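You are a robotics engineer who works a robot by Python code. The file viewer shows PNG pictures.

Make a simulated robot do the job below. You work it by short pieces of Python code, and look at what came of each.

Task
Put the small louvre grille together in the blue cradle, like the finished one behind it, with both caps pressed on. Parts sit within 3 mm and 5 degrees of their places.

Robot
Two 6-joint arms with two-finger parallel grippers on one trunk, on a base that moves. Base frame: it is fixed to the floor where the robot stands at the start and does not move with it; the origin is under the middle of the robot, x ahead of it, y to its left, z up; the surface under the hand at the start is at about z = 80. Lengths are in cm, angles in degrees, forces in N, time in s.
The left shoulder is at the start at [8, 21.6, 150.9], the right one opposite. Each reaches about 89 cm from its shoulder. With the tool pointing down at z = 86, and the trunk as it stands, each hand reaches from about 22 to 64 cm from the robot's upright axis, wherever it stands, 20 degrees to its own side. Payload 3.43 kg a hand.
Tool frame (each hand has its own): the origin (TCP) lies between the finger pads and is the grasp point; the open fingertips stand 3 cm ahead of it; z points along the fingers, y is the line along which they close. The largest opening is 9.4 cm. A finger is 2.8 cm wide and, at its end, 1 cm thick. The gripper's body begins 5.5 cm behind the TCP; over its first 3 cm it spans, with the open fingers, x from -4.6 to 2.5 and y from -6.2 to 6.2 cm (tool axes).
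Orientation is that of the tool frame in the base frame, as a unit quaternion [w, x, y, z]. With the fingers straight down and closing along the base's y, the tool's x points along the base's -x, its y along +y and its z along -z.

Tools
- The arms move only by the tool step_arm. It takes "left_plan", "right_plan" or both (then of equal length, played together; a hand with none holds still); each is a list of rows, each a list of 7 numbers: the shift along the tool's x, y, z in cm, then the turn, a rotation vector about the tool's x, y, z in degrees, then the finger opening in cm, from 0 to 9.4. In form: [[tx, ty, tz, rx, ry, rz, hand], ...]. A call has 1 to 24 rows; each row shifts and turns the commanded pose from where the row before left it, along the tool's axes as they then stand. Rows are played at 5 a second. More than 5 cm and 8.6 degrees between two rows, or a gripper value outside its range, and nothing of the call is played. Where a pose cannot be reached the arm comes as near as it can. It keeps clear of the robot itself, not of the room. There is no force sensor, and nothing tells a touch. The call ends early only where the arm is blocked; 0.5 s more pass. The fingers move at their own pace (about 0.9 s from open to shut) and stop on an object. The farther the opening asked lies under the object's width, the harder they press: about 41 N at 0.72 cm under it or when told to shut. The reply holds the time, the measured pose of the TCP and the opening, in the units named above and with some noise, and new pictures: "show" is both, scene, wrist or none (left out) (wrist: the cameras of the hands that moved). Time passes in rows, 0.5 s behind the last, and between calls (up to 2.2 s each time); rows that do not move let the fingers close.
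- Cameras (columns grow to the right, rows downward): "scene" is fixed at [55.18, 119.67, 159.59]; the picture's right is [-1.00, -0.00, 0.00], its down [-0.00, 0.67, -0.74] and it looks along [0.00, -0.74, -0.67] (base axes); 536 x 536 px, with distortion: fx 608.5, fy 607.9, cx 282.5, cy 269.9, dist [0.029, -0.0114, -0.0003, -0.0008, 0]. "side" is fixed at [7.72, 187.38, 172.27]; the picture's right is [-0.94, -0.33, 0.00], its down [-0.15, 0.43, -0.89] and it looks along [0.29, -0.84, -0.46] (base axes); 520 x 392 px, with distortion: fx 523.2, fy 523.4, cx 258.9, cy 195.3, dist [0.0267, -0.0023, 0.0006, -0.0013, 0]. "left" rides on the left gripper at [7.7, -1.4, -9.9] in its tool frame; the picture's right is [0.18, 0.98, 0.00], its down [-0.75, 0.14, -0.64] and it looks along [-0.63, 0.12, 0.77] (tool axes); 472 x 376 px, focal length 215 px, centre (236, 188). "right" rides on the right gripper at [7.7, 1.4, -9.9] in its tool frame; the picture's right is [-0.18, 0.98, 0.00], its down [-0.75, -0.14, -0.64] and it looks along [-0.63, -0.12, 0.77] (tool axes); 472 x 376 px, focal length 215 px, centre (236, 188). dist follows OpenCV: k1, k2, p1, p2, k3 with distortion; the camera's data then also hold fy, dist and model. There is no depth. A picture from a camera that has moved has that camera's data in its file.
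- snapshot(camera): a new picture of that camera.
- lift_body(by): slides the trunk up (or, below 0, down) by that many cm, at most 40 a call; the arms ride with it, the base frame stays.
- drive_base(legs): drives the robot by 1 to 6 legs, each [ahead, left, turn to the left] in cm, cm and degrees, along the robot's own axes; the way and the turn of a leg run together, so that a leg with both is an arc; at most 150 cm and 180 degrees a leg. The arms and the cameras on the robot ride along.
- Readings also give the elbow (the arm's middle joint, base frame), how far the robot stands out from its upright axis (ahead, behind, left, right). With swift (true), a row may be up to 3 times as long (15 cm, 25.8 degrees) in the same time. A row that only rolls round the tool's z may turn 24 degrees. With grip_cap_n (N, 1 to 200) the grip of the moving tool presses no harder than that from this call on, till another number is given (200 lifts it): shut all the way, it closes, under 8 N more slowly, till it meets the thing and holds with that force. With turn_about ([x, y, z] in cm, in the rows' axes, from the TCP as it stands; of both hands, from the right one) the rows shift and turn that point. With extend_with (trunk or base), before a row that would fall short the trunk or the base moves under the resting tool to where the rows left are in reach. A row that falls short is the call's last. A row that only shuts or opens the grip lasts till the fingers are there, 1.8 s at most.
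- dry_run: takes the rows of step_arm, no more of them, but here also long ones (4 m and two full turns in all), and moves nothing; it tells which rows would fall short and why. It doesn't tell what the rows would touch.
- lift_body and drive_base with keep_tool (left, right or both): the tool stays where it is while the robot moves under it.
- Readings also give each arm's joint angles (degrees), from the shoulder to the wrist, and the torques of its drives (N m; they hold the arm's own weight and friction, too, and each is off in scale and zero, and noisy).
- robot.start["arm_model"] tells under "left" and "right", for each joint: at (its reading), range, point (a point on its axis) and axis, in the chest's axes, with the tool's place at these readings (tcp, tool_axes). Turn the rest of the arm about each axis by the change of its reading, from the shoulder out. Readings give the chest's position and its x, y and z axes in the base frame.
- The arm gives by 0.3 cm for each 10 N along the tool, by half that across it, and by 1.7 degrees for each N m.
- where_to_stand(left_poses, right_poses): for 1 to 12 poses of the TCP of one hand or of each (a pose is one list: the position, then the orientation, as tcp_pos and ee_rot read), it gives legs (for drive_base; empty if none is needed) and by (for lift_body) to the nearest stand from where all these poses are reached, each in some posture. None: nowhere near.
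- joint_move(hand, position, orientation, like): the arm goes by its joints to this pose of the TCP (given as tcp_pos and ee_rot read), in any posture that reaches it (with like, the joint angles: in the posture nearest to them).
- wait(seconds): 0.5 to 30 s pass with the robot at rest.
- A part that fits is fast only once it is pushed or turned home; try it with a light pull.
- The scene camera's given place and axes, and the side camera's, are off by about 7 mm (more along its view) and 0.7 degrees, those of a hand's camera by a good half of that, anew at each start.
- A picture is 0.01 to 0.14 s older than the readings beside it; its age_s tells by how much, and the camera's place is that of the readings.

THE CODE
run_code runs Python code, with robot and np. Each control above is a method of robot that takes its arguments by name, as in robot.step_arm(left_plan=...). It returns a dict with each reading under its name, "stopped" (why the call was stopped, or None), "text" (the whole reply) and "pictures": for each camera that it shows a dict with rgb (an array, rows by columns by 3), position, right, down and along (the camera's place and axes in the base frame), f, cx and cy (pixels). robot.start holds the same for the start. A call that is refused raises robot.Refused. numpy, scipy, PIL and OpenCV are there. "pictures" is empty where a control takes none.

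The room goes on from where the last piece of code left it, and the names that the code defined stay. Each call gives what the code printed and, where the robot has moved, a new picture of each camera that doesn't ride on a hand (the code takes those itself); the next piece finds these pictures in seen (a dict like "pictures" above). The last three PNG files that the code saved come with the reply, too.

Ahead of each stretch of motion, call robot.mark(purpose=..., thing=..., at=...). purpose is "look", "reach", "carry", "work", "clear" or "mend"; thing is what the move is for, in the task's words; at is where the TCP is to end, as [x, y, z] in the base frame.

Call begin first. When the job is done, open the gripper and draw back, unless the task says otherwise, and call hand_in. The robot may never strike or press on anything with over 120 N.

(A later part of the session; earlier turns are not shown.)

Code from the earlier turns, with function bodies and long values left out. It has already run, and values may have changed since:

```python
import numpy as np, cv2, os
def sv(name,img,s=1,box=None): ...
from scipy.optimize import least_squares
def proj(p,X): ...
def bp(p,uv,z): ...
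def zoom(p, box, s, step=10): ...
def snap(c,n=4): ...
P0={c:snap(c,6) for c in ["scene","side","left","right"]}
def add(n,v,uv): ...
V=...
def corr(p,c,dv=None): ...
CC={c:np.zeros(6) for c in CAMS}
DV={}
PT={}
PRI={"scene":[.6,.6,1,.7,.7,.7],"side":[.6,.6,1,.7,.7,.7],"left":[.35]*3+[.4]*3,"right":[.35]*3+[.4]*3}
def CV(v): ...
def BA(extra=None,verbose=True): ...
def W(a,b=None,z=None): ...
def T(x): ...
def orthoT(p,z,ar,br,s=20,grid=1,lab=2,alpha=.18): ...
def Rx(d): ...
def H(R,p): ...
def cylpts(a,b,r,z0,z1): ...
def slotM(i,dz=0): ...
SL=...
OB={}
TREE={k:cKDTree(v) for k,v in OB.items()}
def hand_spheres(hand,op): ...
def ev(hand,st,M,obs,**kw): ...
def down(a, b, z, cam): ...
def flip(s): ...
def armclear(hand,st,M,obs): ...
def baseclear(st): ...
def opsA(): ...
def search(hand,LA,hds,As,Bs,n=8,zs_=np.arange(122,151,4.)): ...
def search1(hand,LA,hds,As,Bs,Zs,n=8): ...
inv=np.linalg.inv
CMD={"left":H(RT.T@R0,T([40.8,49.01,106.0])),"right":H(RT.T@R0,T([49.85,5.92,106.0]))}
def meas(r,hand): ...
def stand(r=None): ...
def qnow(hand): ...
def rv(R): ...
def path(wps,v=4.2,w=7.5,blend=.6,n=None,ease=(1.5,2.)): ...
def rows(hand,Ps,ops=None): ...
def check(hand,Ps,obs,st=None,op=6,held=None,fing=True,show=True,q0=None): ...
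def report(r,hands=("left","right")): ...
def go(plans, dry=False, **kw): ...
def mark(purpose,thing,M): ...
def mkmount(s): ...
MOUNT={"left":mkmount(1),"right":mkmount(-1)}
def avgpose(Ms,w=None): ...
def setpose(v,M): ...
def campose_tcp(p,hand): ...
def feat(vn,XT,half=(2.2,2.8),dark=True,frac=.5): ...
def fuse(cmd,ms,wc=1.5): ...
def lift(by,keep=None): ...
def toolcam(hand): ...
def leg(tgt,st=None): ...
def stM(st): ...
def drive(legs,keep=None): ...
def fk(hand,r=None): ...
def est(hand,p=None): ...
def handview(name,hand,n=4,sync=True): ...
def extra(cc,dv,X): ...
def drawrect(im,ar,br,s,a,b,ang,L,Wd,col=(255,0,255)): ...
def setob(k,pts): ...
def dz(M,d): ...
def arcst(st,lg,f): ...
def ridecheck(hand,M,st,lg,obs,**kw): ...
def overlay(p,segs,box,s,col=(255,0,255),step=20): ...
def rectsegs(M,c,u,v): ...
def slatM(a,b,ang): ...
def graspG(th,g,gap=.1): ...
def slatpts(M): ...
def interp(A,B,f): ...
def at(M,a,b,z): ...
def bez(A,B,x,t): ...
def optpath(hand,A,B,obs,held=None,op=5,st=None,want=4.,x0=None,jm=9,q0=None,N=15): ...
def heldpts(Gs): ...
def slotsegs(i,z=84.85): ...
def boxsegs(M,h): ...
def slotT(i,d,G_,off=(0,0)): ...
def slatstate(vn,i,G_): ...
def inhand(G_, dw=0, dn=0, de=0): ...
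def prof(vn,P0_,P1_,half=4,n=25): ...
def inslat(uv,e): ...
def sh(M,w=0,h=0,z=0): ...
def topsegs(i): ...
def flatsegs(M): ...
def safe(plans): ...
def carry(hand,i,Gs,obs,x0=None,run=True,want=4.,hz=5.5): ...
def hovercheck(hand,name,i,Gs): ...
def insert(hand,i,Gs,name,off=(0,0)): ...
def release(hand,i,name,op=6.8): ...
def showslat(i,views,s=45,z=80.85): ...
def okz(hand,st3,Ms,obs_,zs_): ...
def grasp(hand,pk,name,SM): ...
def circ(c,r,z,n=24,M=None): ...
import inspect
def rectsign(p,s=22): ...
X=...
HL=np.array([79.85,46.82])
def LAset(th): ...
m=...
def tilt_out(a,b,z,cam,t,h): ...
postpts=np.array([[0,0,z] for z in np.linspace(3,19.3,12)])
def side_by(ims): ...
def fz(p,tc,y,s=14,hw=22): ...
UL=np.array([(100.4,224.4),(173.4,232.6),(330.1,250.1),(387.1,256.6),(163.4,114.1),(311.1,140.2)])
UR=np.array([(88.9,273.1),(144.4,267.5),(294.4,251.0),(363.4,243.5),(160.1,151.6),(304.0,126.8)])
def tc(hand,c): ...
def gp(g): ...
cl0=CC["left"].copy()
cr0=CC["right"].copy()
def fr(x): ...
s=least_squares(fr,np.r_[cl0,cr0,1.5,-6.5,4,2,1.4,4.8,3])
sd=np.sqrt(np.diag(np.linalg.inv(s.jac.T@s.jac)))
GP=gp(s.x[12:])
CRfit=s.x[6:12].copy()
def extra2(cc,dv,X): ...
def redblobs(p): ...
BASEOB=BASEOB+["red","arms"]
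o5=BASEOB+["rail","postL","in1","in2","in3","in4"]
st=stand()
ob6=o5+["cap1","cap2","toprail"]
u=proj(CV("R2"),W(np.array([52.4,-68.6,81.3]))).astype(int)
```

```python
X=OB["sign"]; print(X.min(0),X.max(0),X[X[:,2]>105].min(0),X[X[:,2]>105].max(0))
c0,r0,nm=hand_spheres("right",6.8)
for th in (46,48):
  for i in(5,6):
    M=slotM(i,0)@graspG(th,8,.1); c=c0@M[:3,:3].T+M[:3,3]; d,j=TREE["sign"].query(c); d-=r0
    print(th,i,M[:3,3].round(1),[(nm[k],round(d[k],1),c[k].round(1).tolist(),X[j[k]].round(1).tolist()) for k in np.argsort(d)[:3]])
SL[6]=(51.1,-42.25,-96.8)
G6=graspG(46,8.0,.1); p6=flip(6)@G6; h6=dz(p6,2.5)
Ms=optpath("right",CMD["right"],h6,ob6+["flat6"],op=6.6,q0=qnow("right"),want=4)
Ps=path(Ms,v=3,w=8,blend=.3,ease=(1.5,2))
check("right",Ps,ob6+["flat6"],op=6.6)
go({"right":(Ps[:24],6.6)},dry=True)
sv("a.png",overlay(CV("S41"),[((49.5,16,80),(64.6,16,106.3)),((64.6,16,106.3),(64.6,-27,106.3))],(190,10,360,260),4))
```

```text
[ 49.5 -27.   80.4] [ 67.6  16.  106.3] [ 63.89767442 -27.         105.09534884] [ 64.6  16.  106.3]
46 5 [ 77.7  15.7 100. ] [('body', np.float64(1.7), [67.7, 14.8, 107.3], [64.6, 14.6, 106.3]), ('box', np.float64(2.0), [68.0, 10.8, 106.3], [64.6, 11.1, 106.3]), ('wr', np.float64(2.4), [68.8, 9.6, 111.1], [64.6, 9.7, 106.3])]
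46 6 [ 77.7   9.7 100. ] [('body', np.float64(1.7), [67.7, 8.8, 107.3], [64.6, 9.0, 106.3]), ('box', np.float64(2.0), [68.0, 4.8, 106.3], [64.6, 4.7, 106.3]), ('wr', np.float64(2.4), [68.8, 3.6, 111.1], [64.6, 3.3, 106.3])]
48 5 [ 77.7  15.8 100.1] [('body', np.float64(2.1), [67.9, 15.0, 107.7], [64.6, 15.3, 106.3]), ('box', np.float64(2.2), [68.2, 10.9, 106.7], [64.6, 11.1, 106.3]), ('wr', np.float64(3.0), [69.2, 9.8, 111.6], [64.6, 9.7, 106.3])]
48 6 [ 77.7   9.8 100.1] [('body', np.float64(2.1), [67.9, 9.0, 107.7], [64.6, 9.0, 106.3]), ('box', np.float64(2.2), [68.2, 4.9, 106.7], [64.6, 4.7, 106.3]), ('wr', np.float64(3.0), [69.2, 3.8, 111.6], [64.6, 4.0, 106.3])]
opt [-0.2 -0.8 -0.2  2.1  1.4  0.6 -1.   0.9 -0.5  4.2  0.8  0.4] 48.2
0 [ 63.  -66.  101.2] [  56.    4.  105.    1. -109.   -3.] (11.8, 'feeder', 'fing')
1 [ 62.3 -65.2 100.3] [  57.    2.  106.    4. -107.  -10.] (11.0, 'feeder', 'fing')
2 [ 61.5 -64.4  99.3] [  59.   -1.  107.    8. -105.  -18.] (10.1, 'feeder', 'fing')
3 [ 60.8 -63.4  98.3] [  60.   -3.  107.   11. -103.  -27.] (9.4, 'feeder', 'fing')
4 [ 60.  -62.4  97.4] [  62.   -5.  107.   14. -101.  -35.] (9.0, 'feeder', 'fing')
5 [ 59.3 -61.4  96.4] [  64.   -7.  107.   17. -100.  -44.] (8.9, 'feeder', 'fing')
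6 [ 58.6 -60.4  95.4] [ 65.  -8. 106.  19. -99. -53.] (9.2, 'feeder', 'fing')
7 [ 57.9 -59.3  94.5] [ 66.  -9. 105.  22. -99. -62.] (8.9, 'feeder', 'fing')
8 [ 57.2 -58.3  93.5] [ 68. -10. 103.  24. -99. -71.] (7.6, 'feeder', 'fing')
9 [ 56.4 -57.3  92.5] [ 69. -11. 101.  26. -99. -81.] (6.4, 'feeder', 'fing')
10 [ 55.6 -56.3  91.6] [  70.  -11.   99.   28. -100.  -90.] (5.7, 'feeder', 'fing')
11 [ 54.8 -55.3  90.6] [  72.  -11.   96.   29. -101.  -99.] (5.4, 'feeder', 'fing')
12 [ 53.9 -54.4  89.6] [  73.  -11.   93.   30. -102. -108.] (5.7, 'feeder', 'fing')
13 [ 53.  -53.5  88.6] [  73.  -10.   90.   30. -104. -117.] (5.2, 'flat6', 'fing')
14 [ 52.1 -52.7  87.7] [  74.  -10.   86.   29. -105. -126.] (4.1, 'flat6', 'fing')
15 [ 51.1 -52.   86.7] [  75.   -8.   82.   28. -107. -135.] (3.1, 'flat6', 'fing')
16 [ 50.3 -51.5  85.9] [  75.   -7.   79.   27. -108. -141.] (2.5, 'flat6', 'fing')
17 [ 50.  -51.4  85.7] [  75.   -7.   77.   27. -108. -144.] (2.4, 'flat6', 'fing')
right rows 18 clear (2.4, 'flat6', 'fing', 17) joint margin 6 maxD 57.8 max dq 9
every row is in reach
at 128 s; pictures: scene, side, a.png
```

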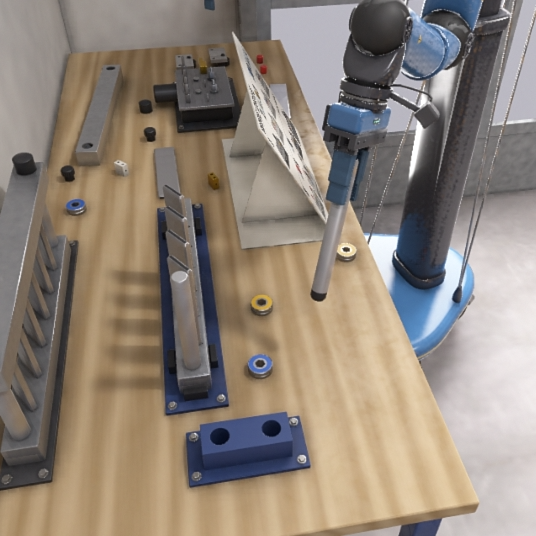

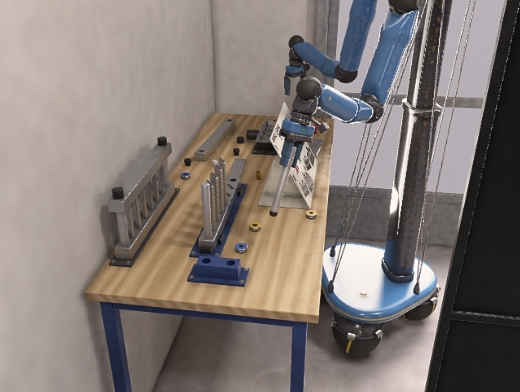

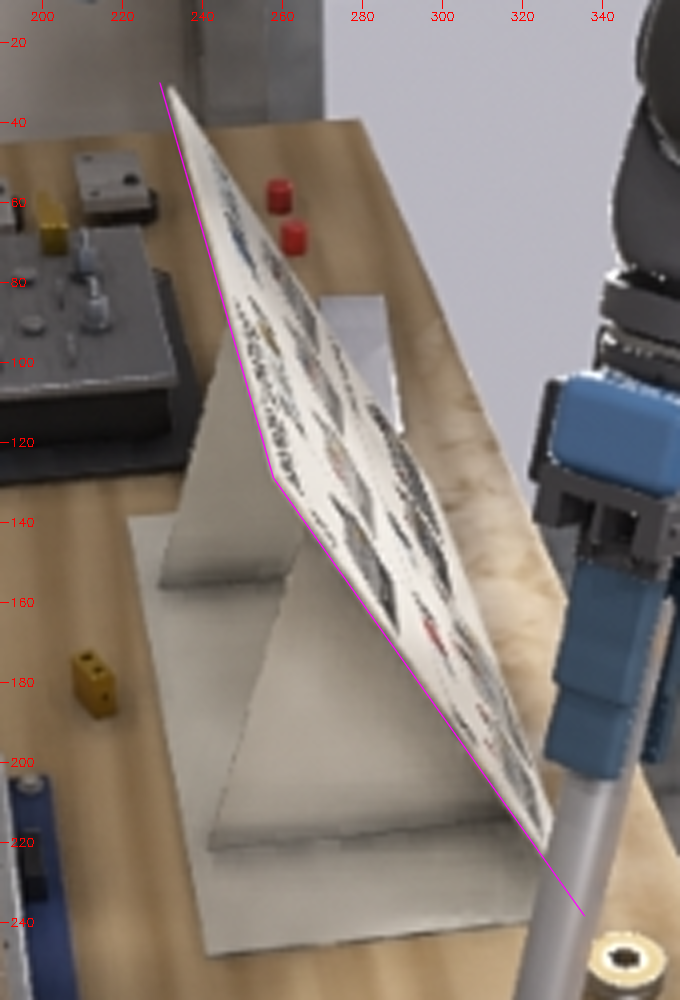

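```python
G6=graspG(47.5,8.0,.1); p6=flip(6)@G6; h6=dz(p6,2.5)
Ms=optpath("right",CMD["right"],h6,ob6+["flat6"],op=6.6,q0=qnow("right"),want=4)
Ps=path(Ms,v=3,w=8,blend=.3,ease=(1.5,2))
check("right",Ps,ob6+["flat6"],op=6.6,show=False)
pl={"right":(Ps,6.6)}; safe({"right":(Ps+path([h6,p6],n=3),6.6)})
mark("reach","slat",p6); r=go(pl); print(r["right_joint torques"])
p=handview("R3","right")
sv("a.png",overlay(p,flatsegs(flip(6))+circ((58,-43.1),1.7,82.85)+circ((58,-43.1),1.7,80),(100,60,380,260),4.5))
```

```text
opt [-0.3 -0.8 -0.2  2.5  1.5  0.6 -1.1  0.9 -0.5  4.6  0.8  0.5] 48.5
right rows 18 clear (2.4, 'flat6', 'fing', 17) joint margin 6 maxD 58.3 max dq 9
right T [ 50.13 -51.2   85.71] meas-cmd [0.12 0.25 0.05] [ 0.06 -0.14  0.13] grip 6.61 q [  75.4   -6.    75.6   27.4 -108.9 -144.4]
t 131.5 stand [ 21.04 -22.93  14.94 150.62]
[0.17, 5.3, -0.13, 3.82, 0.33, -0.75, 0.02]
right est [ 50.05 -51.26  85.79] spread [[0.08, 0.06, -0.08], [-0.07, 0.03, 0.04], [-0.01, -0.12, 0.05]] [[-0.01, -0.01, -0.1], [0.0, 0.01, 0.04], [0.01, 0.01, 0.08]]
R3 est-cmd [0.05 0.19 0.13] [ 0.07 -0.13  0.23]
at 132 s; pictures: scene, side, a.png
```

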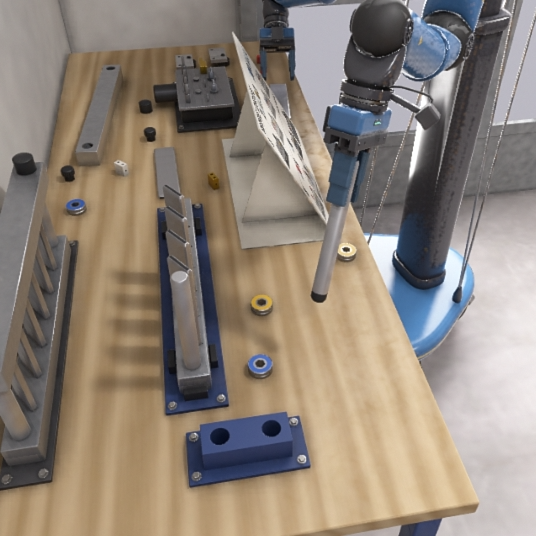

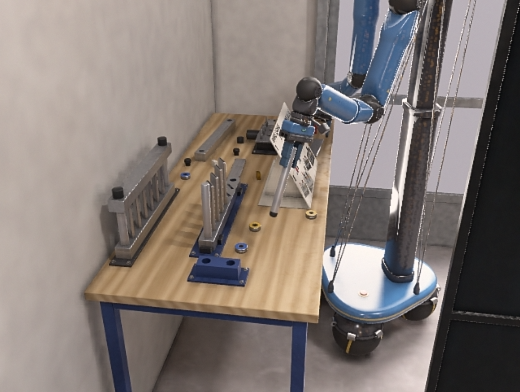

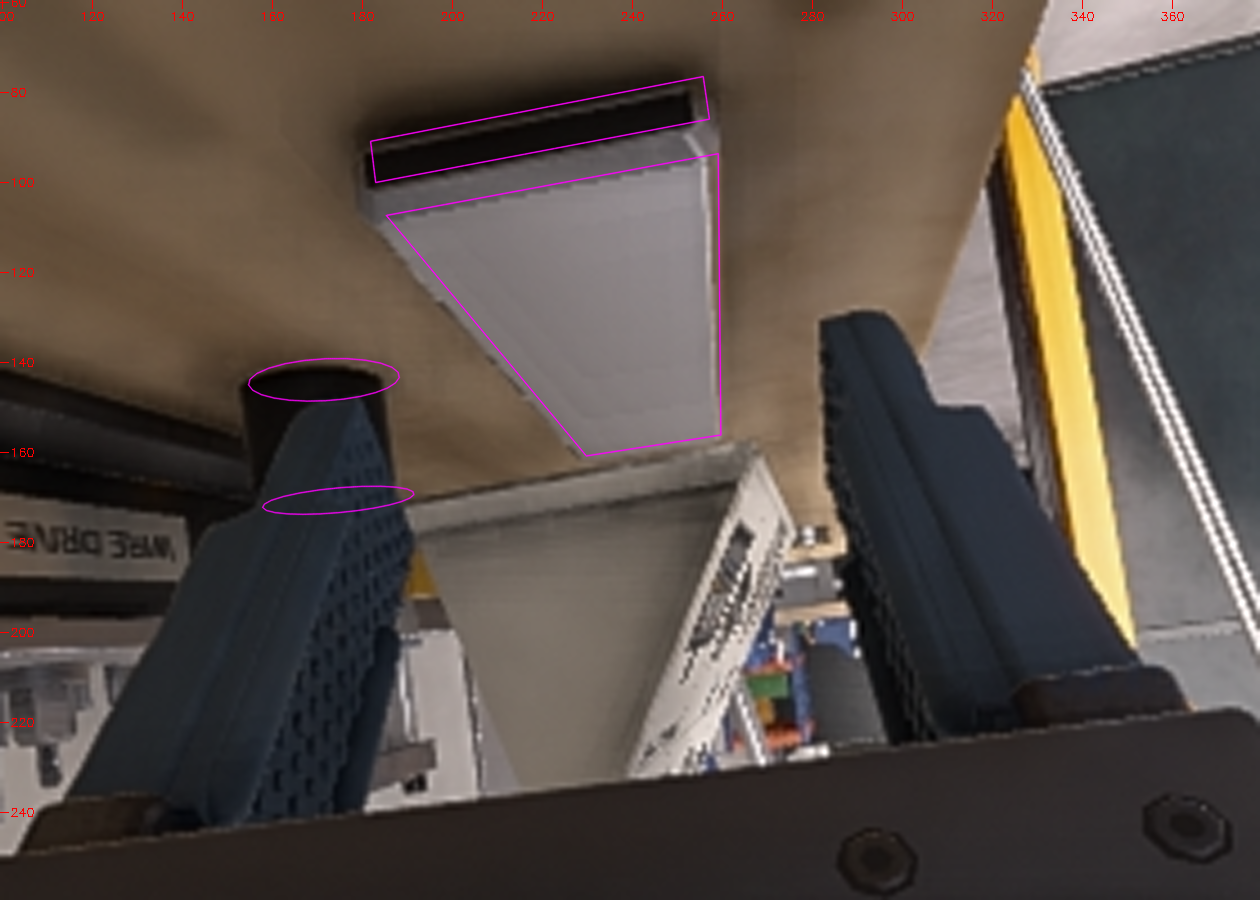

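```python
SL[6]=(51.18,-42.25,-96.8); p6=flip(6)@G6
Gs=grasp("right",p6,"R4",flip(6))
```

```text
right T [ 50.03 -51.43  83.19] meas-cmd [-0.05  0.02  0.03] [-0.46  0.03 -0.1 ] grip 4.7 q [  75.6   -3.5   67.8   26.6 -103.7 -146.6]
t 133.4 stand [ 21.03 -22.93  14.94 150.62]
[0.4, 5.3, -0.14, 3.67, 0.32, -0.54, 0.05]
right est [ 50.07 -51.46  83.23] spread [[-0.04, 0.03, -0.04], [0.02, 0.1, 0.07], [0.03, -0.19, -0.04]] [[-0.1, -0.02, 0.1], [0.09, 0.03, -0.05], [0.01, -0.01, -0.07]]
R4 est-cmd [-0.01 -0.01  0.07] [-0.37  0.06 -0.19]
corner [ 50.22 -50.23  80.16]
[[-0.68   0.003  0.733 -9.279]
 [ 0.002  1.    -0.002  0.008]
 [-0.733  0.    -0.68   2.777]
 [ 0.     0.     0.     1.   ]]
at 133 s; pictures: scene, side, a.png
```

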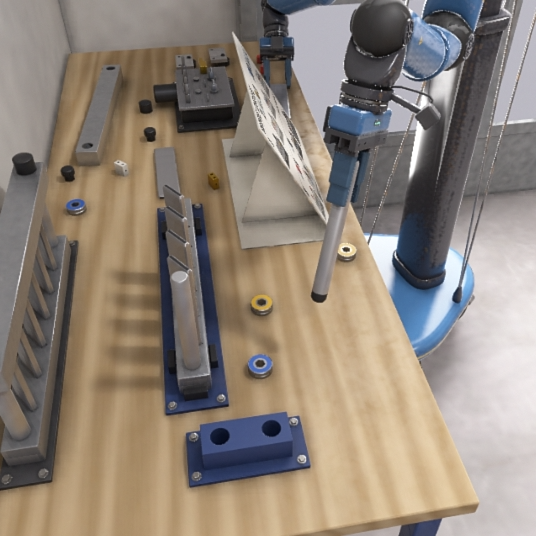

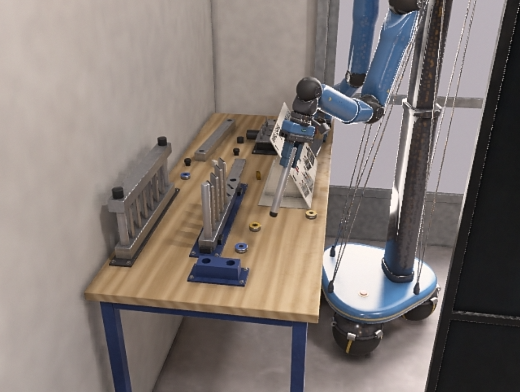

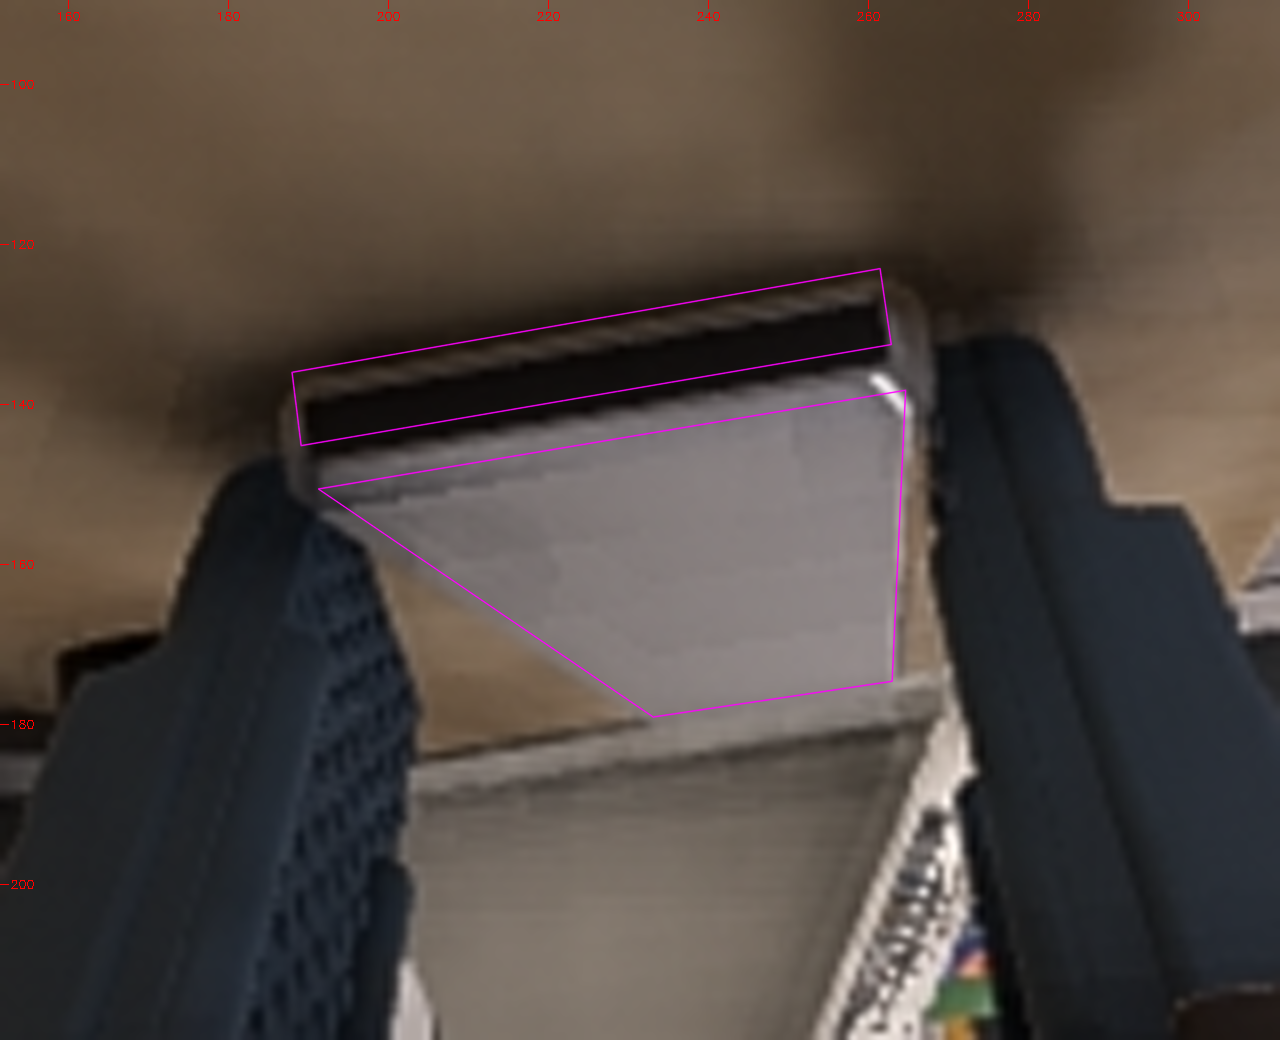

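```python
Gs=H(np.eye(3),[0,0,-.08])@Gs
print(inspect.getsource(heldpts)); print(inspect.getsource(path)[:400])
ob5=ob6+["flat5"]
A=CMD["right"].copy(); hv=slotM(5,5.5)@Gs
for z in(150.6,146,145): print(z,ev("right",st[:3]+(z,),hv,o5,op=4.7),ev("right",st[:3]+(z,),slotM(5,0)@Gs,o5,op=4.7,fing=False))
G5=graspG(47.5,8,.1)
for z in(145,143,141,139): print(z,ev("right",st[:3]+(z,),flip(5)@G5,ob6,op=6.6))
best=[]
for x0 in([15,-20,15,10,-20,12]+[0]*6,[5,-15,25,5,-10,20]+[0]*6):
    Ms=optpath("right",dz(A,1.5),dz(hv,1.0),ob5,held=heldpts(Gs),op=4.7,x0=x0,want=5,q0=qnow("right"),N=21,jm=8)
    Ps=path([A]+Ms+[hv],v=4.2,w=7.5,blend=.5,ease=(2,2.5)); best.append(Ps)
    check("right",Ps,ob5,op=4.7,held=slatpts(inv(Gs)),show=True)
```

```text
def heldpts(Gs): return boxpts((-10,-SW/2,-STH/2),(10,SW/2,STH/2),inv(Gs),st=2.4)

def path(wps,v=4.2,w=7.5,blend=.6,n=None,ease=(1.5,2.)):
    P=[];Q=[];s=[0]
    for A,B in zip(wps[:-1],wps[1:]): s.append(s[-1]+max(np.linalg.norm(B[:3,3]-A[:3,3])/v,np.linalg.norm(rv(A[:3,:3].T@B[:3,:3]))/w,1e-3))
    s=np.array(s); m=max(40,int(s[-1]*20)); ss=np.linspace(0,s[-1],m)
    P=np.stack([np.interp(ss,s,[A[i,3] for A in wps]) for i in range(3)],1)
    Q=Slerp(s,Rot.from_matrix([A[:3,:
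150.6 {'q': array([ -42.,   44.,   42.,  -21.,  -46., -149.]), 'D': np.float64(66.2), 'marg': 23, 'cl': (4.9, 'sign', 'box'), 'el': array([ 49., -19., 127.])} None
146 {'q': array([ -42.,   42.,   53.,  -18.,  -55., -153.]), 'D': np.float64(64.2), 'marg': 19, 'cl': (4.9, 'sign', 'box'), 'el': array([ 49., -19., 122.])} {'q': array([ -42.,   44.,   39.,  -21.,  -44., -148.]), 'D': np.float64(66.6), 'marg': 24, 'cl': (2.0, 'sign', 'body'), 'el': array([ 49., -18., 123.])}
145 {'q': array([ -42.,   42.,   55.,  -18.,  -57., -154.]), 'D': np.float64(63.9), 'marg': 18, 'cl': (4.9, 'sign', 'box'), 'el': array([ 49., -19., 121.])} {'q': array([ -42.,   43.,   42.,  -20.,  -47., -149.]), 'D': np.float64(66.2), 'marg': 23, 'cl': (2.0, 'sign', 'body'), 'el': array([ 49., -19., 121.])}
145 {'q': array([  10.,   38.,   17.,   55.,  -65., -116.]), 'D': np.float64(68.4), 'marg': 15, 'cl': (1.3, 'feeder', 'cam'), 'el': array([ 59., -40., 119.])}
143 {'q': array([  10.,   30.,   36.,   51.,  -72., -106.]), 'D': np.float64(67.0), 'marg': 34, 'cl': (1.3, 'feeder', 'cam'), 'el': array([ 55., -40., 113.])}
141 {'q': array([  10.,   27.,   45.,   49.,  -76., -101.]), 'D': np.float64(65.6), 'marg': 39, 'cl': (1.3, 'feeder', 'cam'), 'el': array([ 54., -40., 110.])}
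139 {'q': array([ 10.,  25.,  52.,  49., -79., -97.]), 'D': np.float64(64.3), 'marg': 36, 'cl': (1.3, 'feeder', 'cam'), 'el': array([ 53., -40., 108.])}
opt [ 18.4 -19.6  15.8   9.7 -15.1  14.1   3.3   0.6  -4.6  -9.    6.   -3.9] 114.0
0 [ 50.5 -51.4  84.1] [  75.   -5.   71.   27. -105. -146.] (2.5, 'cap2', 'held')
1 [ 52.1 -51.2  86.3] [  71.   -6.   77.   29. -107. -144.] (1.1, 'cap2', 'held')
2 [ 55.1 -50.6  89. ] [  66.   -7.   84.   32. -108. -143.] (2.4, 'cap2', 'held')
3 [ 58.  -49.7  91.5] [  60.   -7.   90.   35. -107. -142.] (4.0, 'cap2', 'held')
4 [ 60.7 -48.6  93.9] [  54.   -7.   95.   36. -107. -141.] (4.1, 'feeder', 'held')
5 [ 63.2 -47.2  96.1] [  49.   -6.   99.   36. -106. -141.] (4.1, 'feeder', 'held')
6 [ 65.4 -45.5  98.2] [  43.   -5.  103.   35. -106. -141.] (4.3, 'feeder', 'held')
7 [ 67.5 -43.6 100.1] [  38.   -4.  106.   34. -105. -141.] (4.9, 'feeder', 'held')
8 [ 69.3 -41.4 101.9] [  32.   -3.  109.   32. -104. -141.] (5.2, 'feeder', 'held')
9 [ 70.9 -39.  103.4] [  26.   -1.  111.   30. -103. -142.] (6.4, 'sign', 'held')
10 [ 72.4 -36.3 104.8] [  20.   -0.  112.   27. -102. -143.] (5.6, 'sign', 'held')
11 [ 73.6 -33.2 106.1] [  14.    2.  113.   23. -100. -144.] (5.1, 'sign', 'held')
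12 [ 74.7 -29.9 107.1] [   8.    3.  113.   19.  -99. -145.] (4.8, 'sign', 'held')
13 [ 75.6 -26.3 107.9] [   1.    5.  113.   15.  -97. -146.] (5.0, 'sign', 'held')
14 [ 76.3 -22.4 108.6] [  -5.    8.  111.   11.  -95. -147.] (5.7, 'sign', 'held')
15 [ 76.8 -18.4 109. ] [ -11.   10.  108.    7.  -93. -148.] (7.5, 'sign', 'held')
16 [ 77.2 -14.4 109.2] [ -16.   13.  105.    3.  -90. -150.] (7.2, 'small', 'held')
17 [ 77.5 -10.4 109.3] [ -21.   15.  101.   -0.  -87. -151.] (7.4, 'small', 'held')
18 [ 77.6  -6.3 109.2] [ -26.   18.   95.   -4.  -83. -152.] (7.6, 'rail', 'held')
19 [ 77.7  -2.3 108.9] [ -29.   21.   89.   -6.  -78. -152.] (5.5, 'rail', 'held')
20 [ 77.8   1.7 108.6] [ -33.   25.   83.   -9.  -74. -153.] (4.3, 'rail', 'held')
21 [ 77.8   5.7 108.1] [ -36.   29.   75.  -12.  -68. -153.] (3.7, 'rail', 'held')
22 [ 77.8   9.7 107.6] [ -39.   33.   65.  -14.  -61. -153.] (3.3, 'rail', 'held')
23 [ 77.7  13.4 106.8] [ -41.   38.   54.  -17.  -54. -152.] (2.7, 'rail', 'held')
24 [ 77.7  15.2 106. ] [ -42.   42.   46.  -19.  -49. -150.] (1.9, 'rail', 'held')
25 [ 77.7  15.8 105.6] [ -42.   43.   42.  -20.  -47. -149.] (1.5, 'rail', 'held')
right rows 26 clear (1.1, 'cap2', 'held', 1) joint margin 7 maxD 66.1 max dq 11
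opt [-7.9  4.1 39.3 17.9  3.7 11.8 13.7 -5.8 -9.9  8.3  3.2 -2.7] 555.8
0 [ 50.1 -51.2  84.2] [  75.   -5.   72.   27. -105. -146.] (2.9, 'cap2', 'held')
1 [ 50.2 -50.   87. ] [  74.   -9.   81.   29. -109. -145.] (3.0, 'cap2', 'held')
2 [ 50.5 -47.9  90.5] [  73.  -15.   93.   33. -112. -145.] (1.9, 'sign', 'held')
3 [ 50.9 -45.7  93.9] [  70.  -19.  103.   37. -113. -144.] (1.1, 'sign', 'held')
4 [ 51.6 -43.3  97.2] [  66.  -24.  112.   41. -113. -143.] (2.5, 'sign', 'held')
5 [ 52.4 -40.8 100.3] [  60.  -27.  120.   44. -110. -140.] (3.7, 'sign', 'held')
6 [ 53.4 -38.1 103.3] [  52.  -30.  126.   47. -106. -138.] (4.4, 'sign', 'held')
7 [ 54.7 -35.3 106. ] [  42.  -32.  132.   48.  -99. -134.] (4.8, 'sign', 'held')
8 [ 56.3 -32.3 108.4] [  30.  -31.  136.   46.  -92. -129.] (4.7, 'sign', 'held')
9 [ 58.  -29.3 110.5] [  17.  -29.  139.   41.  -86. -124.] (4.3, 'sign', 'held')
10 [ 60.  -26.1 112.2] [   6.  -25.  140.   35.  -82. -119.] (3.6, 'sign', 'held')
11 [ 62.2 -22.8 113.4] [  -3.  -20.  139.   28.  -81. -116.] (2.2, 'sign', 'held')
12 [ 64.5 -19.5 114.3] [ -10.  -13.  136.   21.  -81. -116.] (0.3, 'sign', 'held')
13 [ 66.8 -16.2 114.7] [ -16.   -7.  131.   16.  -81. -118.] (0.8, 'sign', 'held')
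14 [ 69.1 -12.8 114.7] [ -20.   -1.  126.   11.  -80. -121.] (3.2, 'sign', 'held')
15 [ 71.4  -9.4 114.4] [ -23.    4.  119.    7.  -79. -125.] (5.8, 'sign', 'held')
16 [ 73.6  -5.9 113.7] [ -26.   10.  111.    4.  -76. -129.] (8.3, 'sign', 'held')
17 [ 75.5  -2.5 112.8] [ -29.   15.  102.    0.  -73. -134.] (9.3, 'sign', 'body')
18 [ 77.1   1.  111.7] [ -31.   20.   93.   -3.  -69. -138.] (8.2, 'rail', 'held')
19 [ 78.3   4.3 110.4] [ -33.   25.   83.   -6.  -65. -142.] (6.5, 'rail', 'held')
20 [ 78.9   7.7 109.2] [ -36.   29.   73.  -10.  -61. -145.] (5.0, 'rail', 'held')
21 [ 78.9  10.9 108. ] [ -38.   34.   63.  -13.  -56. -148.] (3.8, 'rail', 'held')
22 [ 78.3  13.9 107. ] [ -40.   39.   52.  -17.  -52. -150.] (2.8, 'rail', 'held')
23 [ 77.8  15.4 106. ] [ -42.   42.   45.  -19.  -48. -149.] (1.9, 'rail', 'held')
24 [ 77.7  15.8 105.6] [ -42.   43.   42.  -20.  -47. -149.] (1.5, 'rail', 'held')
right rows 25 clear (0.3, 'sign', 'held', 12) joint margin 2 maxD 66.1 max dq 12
at 133 s; pictures: none, as the robot has not moved
```

```python
A1=dz(A,3.8)
Ms=optpath("right",A1,dz(hv,1.2),ob5,held=heldpts(Gs),op=4.7,x0=[18.4,-19.6,15.8,9.7,-15.1,14.1,3.3,.6,-4.6,-9,6,-3.9],want=5.5,q0=qnow("right"),N=21,jm=7)
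Ps=path([A]+Ms+[hv],v=4.7,w=8,blend=.35,ease=(2,2.5),n=24)
check("right",Ps,ob5,op=4.7,held=slatpts(inv(Gs)),show=True)
rw=np.array(rows("right",Ps,0)); print(np.linalg.norm(rw[:,:3],axis=1).max(),np.linalg.norm(rw[:,3:6],axis=1).max())
go({"right":(Ps,0)},dry=True)
```

```text
opt [ 14.6 -19.2  17.4  11.8 -17.2  12.7   2.5  14.1  -5.8 -17.2   5.5   5.2] 116.9
0 [ 50.1 -51.5  84.4] [  75.   -5.   72.   27. -106. -145.] (2.8, 'cap2', 'held')
1 [ 50.7 -51.3  87.4] [  74.   -7.   81.   28. -110. -143.] (2.5, 'cap2', 'held')
2 [ 53.2 -50.9  90.1] [  68.  -10.   90.   30. -110. -141.] (3.3, 'cap2', 'held')
3 [ 55.8 -50.2  92.7] [  62.  -11.   98.   30. -109. -139.] (4.8, 'sign', 'held')
4 [ 58.3 -49.2  95.1] [  55.  -11.  104.   30. -108. -137.] (4.8, 'sign', 'held')
5 [ 60.9 -47.9  97.5] [  48.  -10.  109.   29. -108. -136.] (4.8, 'feeder', 'held')
6 [ 63.3 -46.3  99.8] [  41.   -9.  113.   26. -107. -135.] (5.1, 'sign', 'held')
7 [ 65.7 -44.3 101.9] [  34.   -7.  115.   24. -107. -135.] (5.4, 'sign', 'held')
8 [ 67.9 -41.9 103.8] [  27.   -5.  117.   20. -107. -135.] (5.7, 'sign', 'held')
9 [ 70.  -39.1 105.4] [  20.   -2.  118.   17. -108. -135.] (6.2, 'sign', 'held')
10 [ 71.9 -35.8 106.9] [  12.    1.  117.   13. -108. -136.] (7.0, 'sign', 'held')
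11 [ 73.6 -32.  108. ] [   5.    5.  116.    9. -108. -138.] (5.8, 'sign', 'held')
12 [ 75.  -27.7 108.9] [  -2.    8.  113.    6. -107. -139.] (5.3, 'sign', 'held')
13 [ 76.1 -23.3 109.4] [  -8.   11.  110.    2. -105. -141.] (5.4, 'sign', 'held')
14 [ 76.9 -18.7 109.7] [ -14.   15.  105.   -0. -102. -143.] (6.2, 'sign', 'held')
15 [ 77.5 -14.1 109.7] [ -19.   18.  101.   -3.  -98. -145.] (7.8, 'small', 'held')
16 [ 77.9  -9.5 109.6] [ -23.   20.   95.   -5.  -93. -147.] (7.5, 'small', 'held')
17 [ 78.1  -4.9 109.3] [ -28.   23.   89.   -7.  -88. -148.] (7.6, 'rail', 'held')
18 [ 78.2  -0.3 108.8] [ -31.   27.   82.   -9.  -81. -149.] (5.2, 'rail', 'held')
19 [ 78.2   4.3 108.3] [ -35.   30.   74.  -11.  -74. -151.] (3.9, 'rail', 'held')
20 [ 78.    8.9 107.8] [ -38.   34.   65.  -14.  -65. -151.] (3.4, 'rail', 'held')
21 [ 77.8  13.2 107.1] [ -41.   39.   54.  -17.  -56. -151.] (2.9, 'rail', 'held')
22 [ 77.7  15.3 106.1] [ -42.   42.   46.  -19.  -49. -150.] (2.0, 'rail', 'held')
23 [ 77.7  15.8 105.6] [ -42.   43.   42.  -20.  -47. -149.] (1.5, 'rail', 'held')
right rows 24 clear (1.5, 'rail', 'held', 23) joint margin 5 maxD 66.1 max dq 11
4.628216638223531 7.876603594280351
every row is in reach
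at 133 s; pictures: scene, side
```

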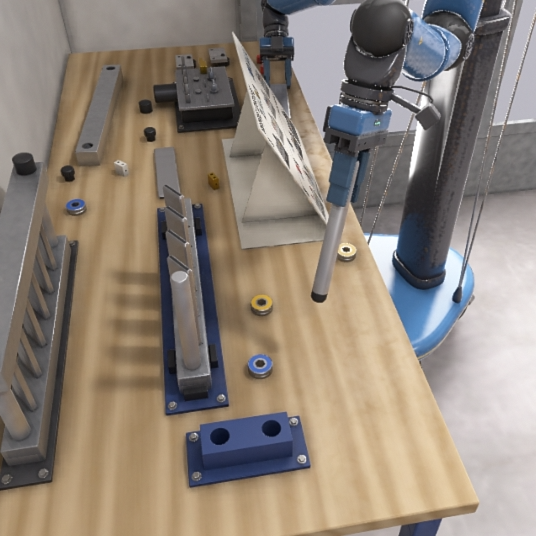

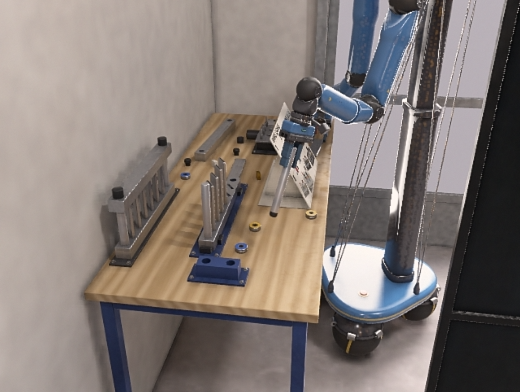

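```python
mark("carry","slat",slotM(5,0)@Gs)
r=go({"right":(Ps,0)}); print(r["right_joint torques"])
M=hovercheck("right","R5",5,Gs)
```

```text
right T [ 77.79  15.58 105.68] meas-cmd [ 0.09 -0.19  0.1 ] [ 0.26 -0.19 -0.  ] grip 4.7 q [ -41.8   42.3   44.2  -19.6  -47.2 -150. ]
t 139.3 stand [ 21.07 -22.92  14.94 150.62]
[0.88, 26.71, -0.06, 5.57, -0.25, 0.75, -0.07]
right est [ 77.86  15.58 105.76] spread [[-0.06, -0.0, -0.08], [0.07, 0.12, 0.14], [-0.01, -0.16, -0.08]] [[0.0, -0.11, -0.05], [0.01, 0.04, 0.04], [-0.02, 0.1, 0.01]]
R5 est-cmd [ 0.16 -0.18  0.19] [ 0.25 -0.08  0.05]
slat tip [80.08 17.22 86.5 ] top [ 80.05  17.14 106.49] slot [79.9  17.32] tilt [ 0.25 -0.08  0.05]
next slot seen off by [-0.03 -0.18] [3.9  4.73]
at 139 s; pictures: scene, side, a.png
```

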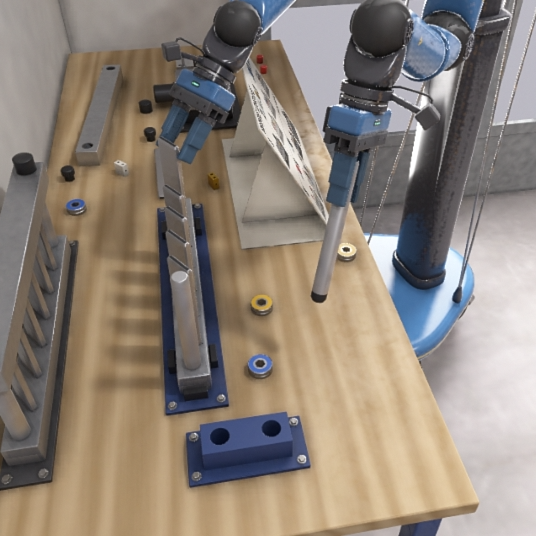

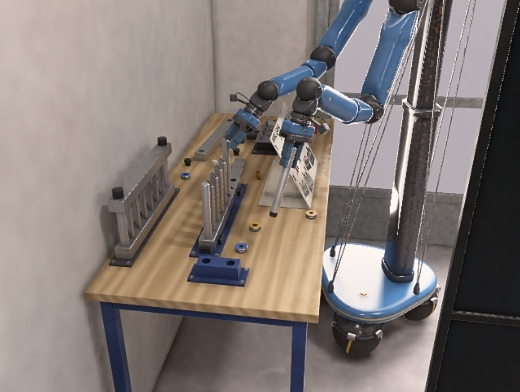

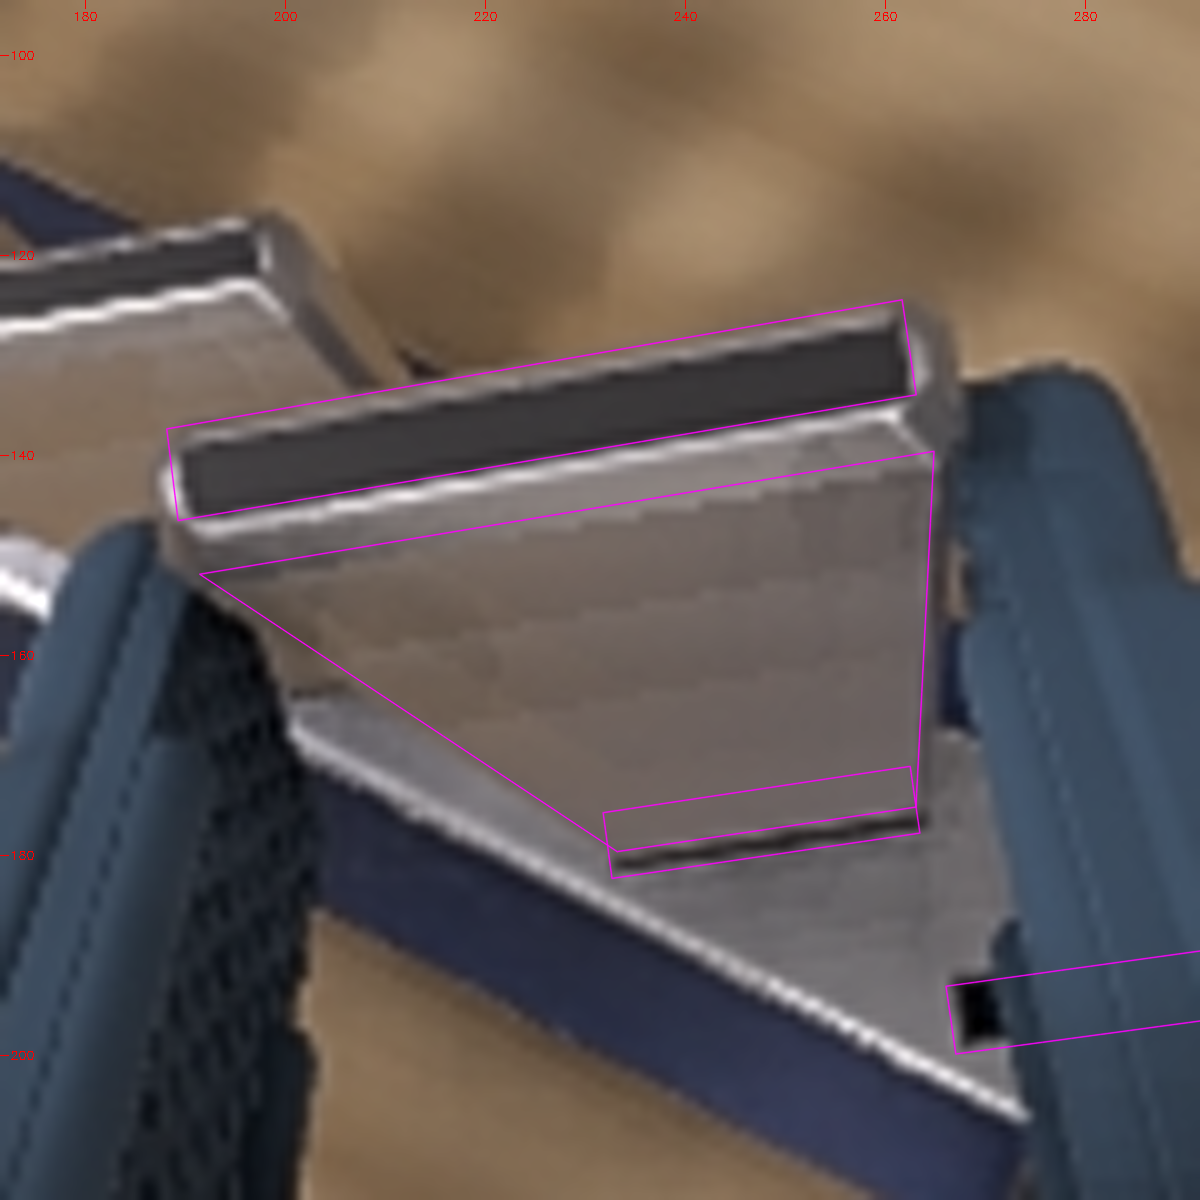

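```python
st=stand()
for z in(143,142,141):
    print(z,[round(armclear("right",st[:3]+(z,),slotM(i,d)@Gs,o5),1) for i in(5,6) for d in(5.5,0)],ev("right",st[:3]+(z,),flip(5)@G5,ob6,op=6.6), ev("left",st[:3]+(z,),dz(CMD["left"],z-st[3]),o5,op=2.4,held=postpts)["cl"])
for th in(44,46,47.5):
  for g in(8,7):
    M=flip(5)@graspG(th,g,.1); c=c0@M[:3,:3].T+M[:3,3]; out=[]
    for o in("feeder","small","cap1"):
        d,j=TREE[o].query(c); d-=r0; k=d.argmin(); out.append((o,nm[k],round(float(d[k]),1),c[k].round(1).tolist(),OB[o][j[k]].round(1).tolist()))
    print(th,g,out)
sv("a.png",orthoT(CV("S41"),80.5,(60,100),(-52,0),18,5,True))
sv("b.png",zoom(CV("S41"),(120,50,250,210),7,10))
```

```text
143 [np.float64(8.5), np.float64(4.3), np.float64(5.6), np.float64(3.6)] {'q': array([  11.,   30.,   36.,   51.,  -72., -106.]), 'D': np.float64(67.0), 'marg': 34, 'cl': (1.3, 'feeder', 'cam'), 'el': array([ 55., -40., 113.])} (8.5, 'small', 'held')
142 [np.float64(8.2), np.float64(4.2), np.float64(5.4), np.float64(3.4)] {'q': array([  11.,   28.,   41.,   50.,  -74., -104.]), 'D': np.float64(66.3), 'marg': 39, 'cl': (1.3, 'feeder', 'cam'), 'el': array([ 55., -40., 112.])} (8.3, 'small', 'held')
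141 [np.float64(7.9), np.float64(4.0), np.float64(5.2), np.float64(3.2)] {'q': array([  11.,   27.,   45.,   49.,  -76., -101.]), 'D': np.float64(65.6), 'marg': 39, 'cl': (1.3, 'feeder', 'cam'), 'el': array([ 54., -40., 110.])} (8.1, 'small', 'held')
44 8 [('feeder', 'cam', 1.2, [81.1, -37.3, 85.3], [78.0, -37.4, 85.5]), ('small', 'fing', 2.0, [87.0, -25.6, 85.2], [86.3, -27.9, 83.4]), ('cap1', 'cam', 5.3, [81.1, -37.3, 85.3], [85.4, -42.6, 83.0])]
44 7 [('feeder', 'cam', 1.2, [81.1, -36.3, 85.3], [78.0, -36.1, 85.5]), ('small', 'body', 2.4, [85.1, -27.1, 87.2], [85.1, -27.9, 83.4]), ('cap1', 'cam', 6.1, [81.1, -36.3, 85.3], [85.4, -42.6, 83.0])]
46 8 [('feeder', 'cam', 1.2, [81.1, -37.5, 84.7], [78.0, -37.4, 84.8]), ('small', 'fing', 1.8, [87.0, -25.8, 85.0], [86.3, -27.9, 83.4]), ('cap1', 'cam', 5.0, [81.1, -37.5, 84.7], [85.4, -42.6, 83.0])]
46 7 [('feeder', 'cam', 1.2, [81.1, -36.5, 84.7], [78.0, -36.8, 84.8]), ('small', 'body', 2.1, [85.1, -27.4, 87.0], [85.1, -27.9, 83.4]), ('cap1', 'cam', 5.8, [81.1, -36.5, 84.7], [85.4, -42.6, 83.0])]
47.5 8 [('feeder', 'cam', 1.3, [81.1, -37.6, 84.3], [78.0, -37.4, 84.1]), ('small', 'fing', 1.6, [87.0, -25.9, 84.9], [86.3, -27.9, 83.4]), ('cap1', 'cam', 4.8, [81.1, -37.6, 84.3], [85.4, -42.6, 83.0])]
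47.5 7 [('feeder', 'cam', 1.2, [81.1, -36.6, 84.3], [78.0, -36.8, 84.1]), ('small', 'body', 1.9, [85.1, -27.6, 86.8], [85.1, -27.9, 83.4]), ('cap1', 'cam', 5.6, [81.1, -36.6, 84.3], [85.4, -42.6, 83.0])]
at 139 s; pictures: a.png, b.png
```

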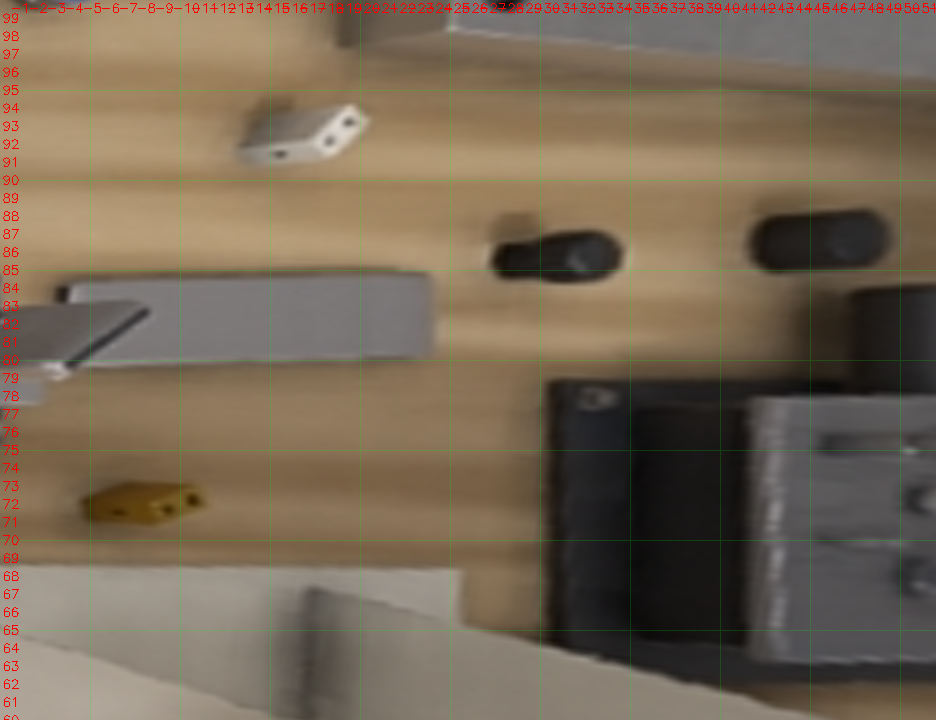

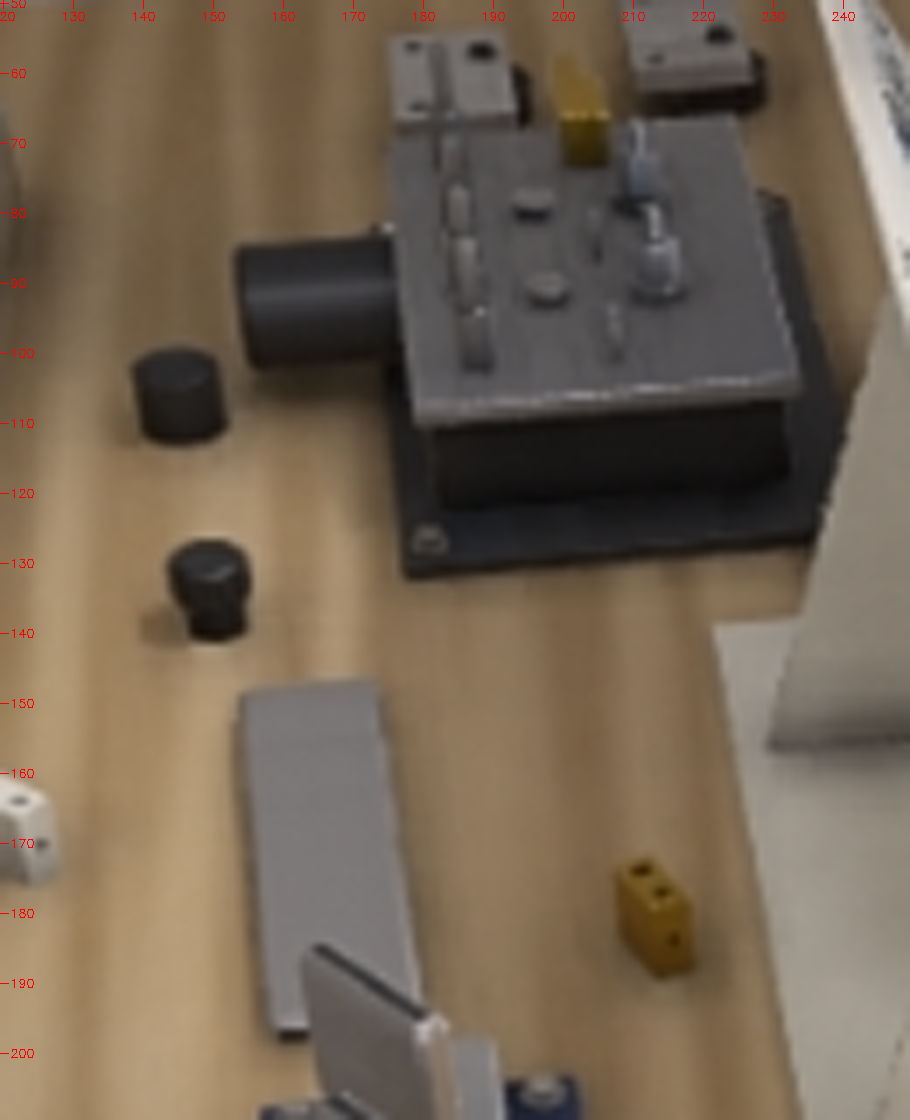

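```python
r=lift(-8.6,keep="right")
p=handview("R6","right"); M=slatstate("R6",5,Gs)
sv("a.png",overlay(p,flatsegs(M)+slotsegs(5)+slotsegs(6),(215,155,295,215),14))
```

```text
left T [ 55.51  38.62 101.28] meas-cmd [-0.04  0.43 -0.14] [-0.04 -0.08 -0.13] grip 2.44 q [ 35.1  16.3 103.1   0.1 -99.5 -95.1]
right T [ 77.85  15.55 105.79] meas-cmd [-0.01 -0.03  0.03] [-0.09  0.13  0.04] grip 4.7 q [ -41.8   41.7   61.   -16.1  -62.5 -156.1]
t 141.2 stand [ 21.04 -22.91  14.94 142.05]
right est [ 77.9   15.55 105.82] spread [[-0.05, -0.0, -0.03], [0.07, 0.03, 0.0], [-0.03, -0.04, 0.04]] [[-0.05, 0.04, -0.0], [-0.02, 0.02, -0.02], [0.09, -0.09, 0.04]]
R6 est-cmd [ 0.04 -0.03  0.06] [-0.04  0.09  0.05]
slat tip [80.09 17.18 86.55] top [ 80.1   17.11 106.55] slot [79.9  17.32] tilt [0.21 0.01 0.09]
at 141 s; pictures: scene, side, a.png
```

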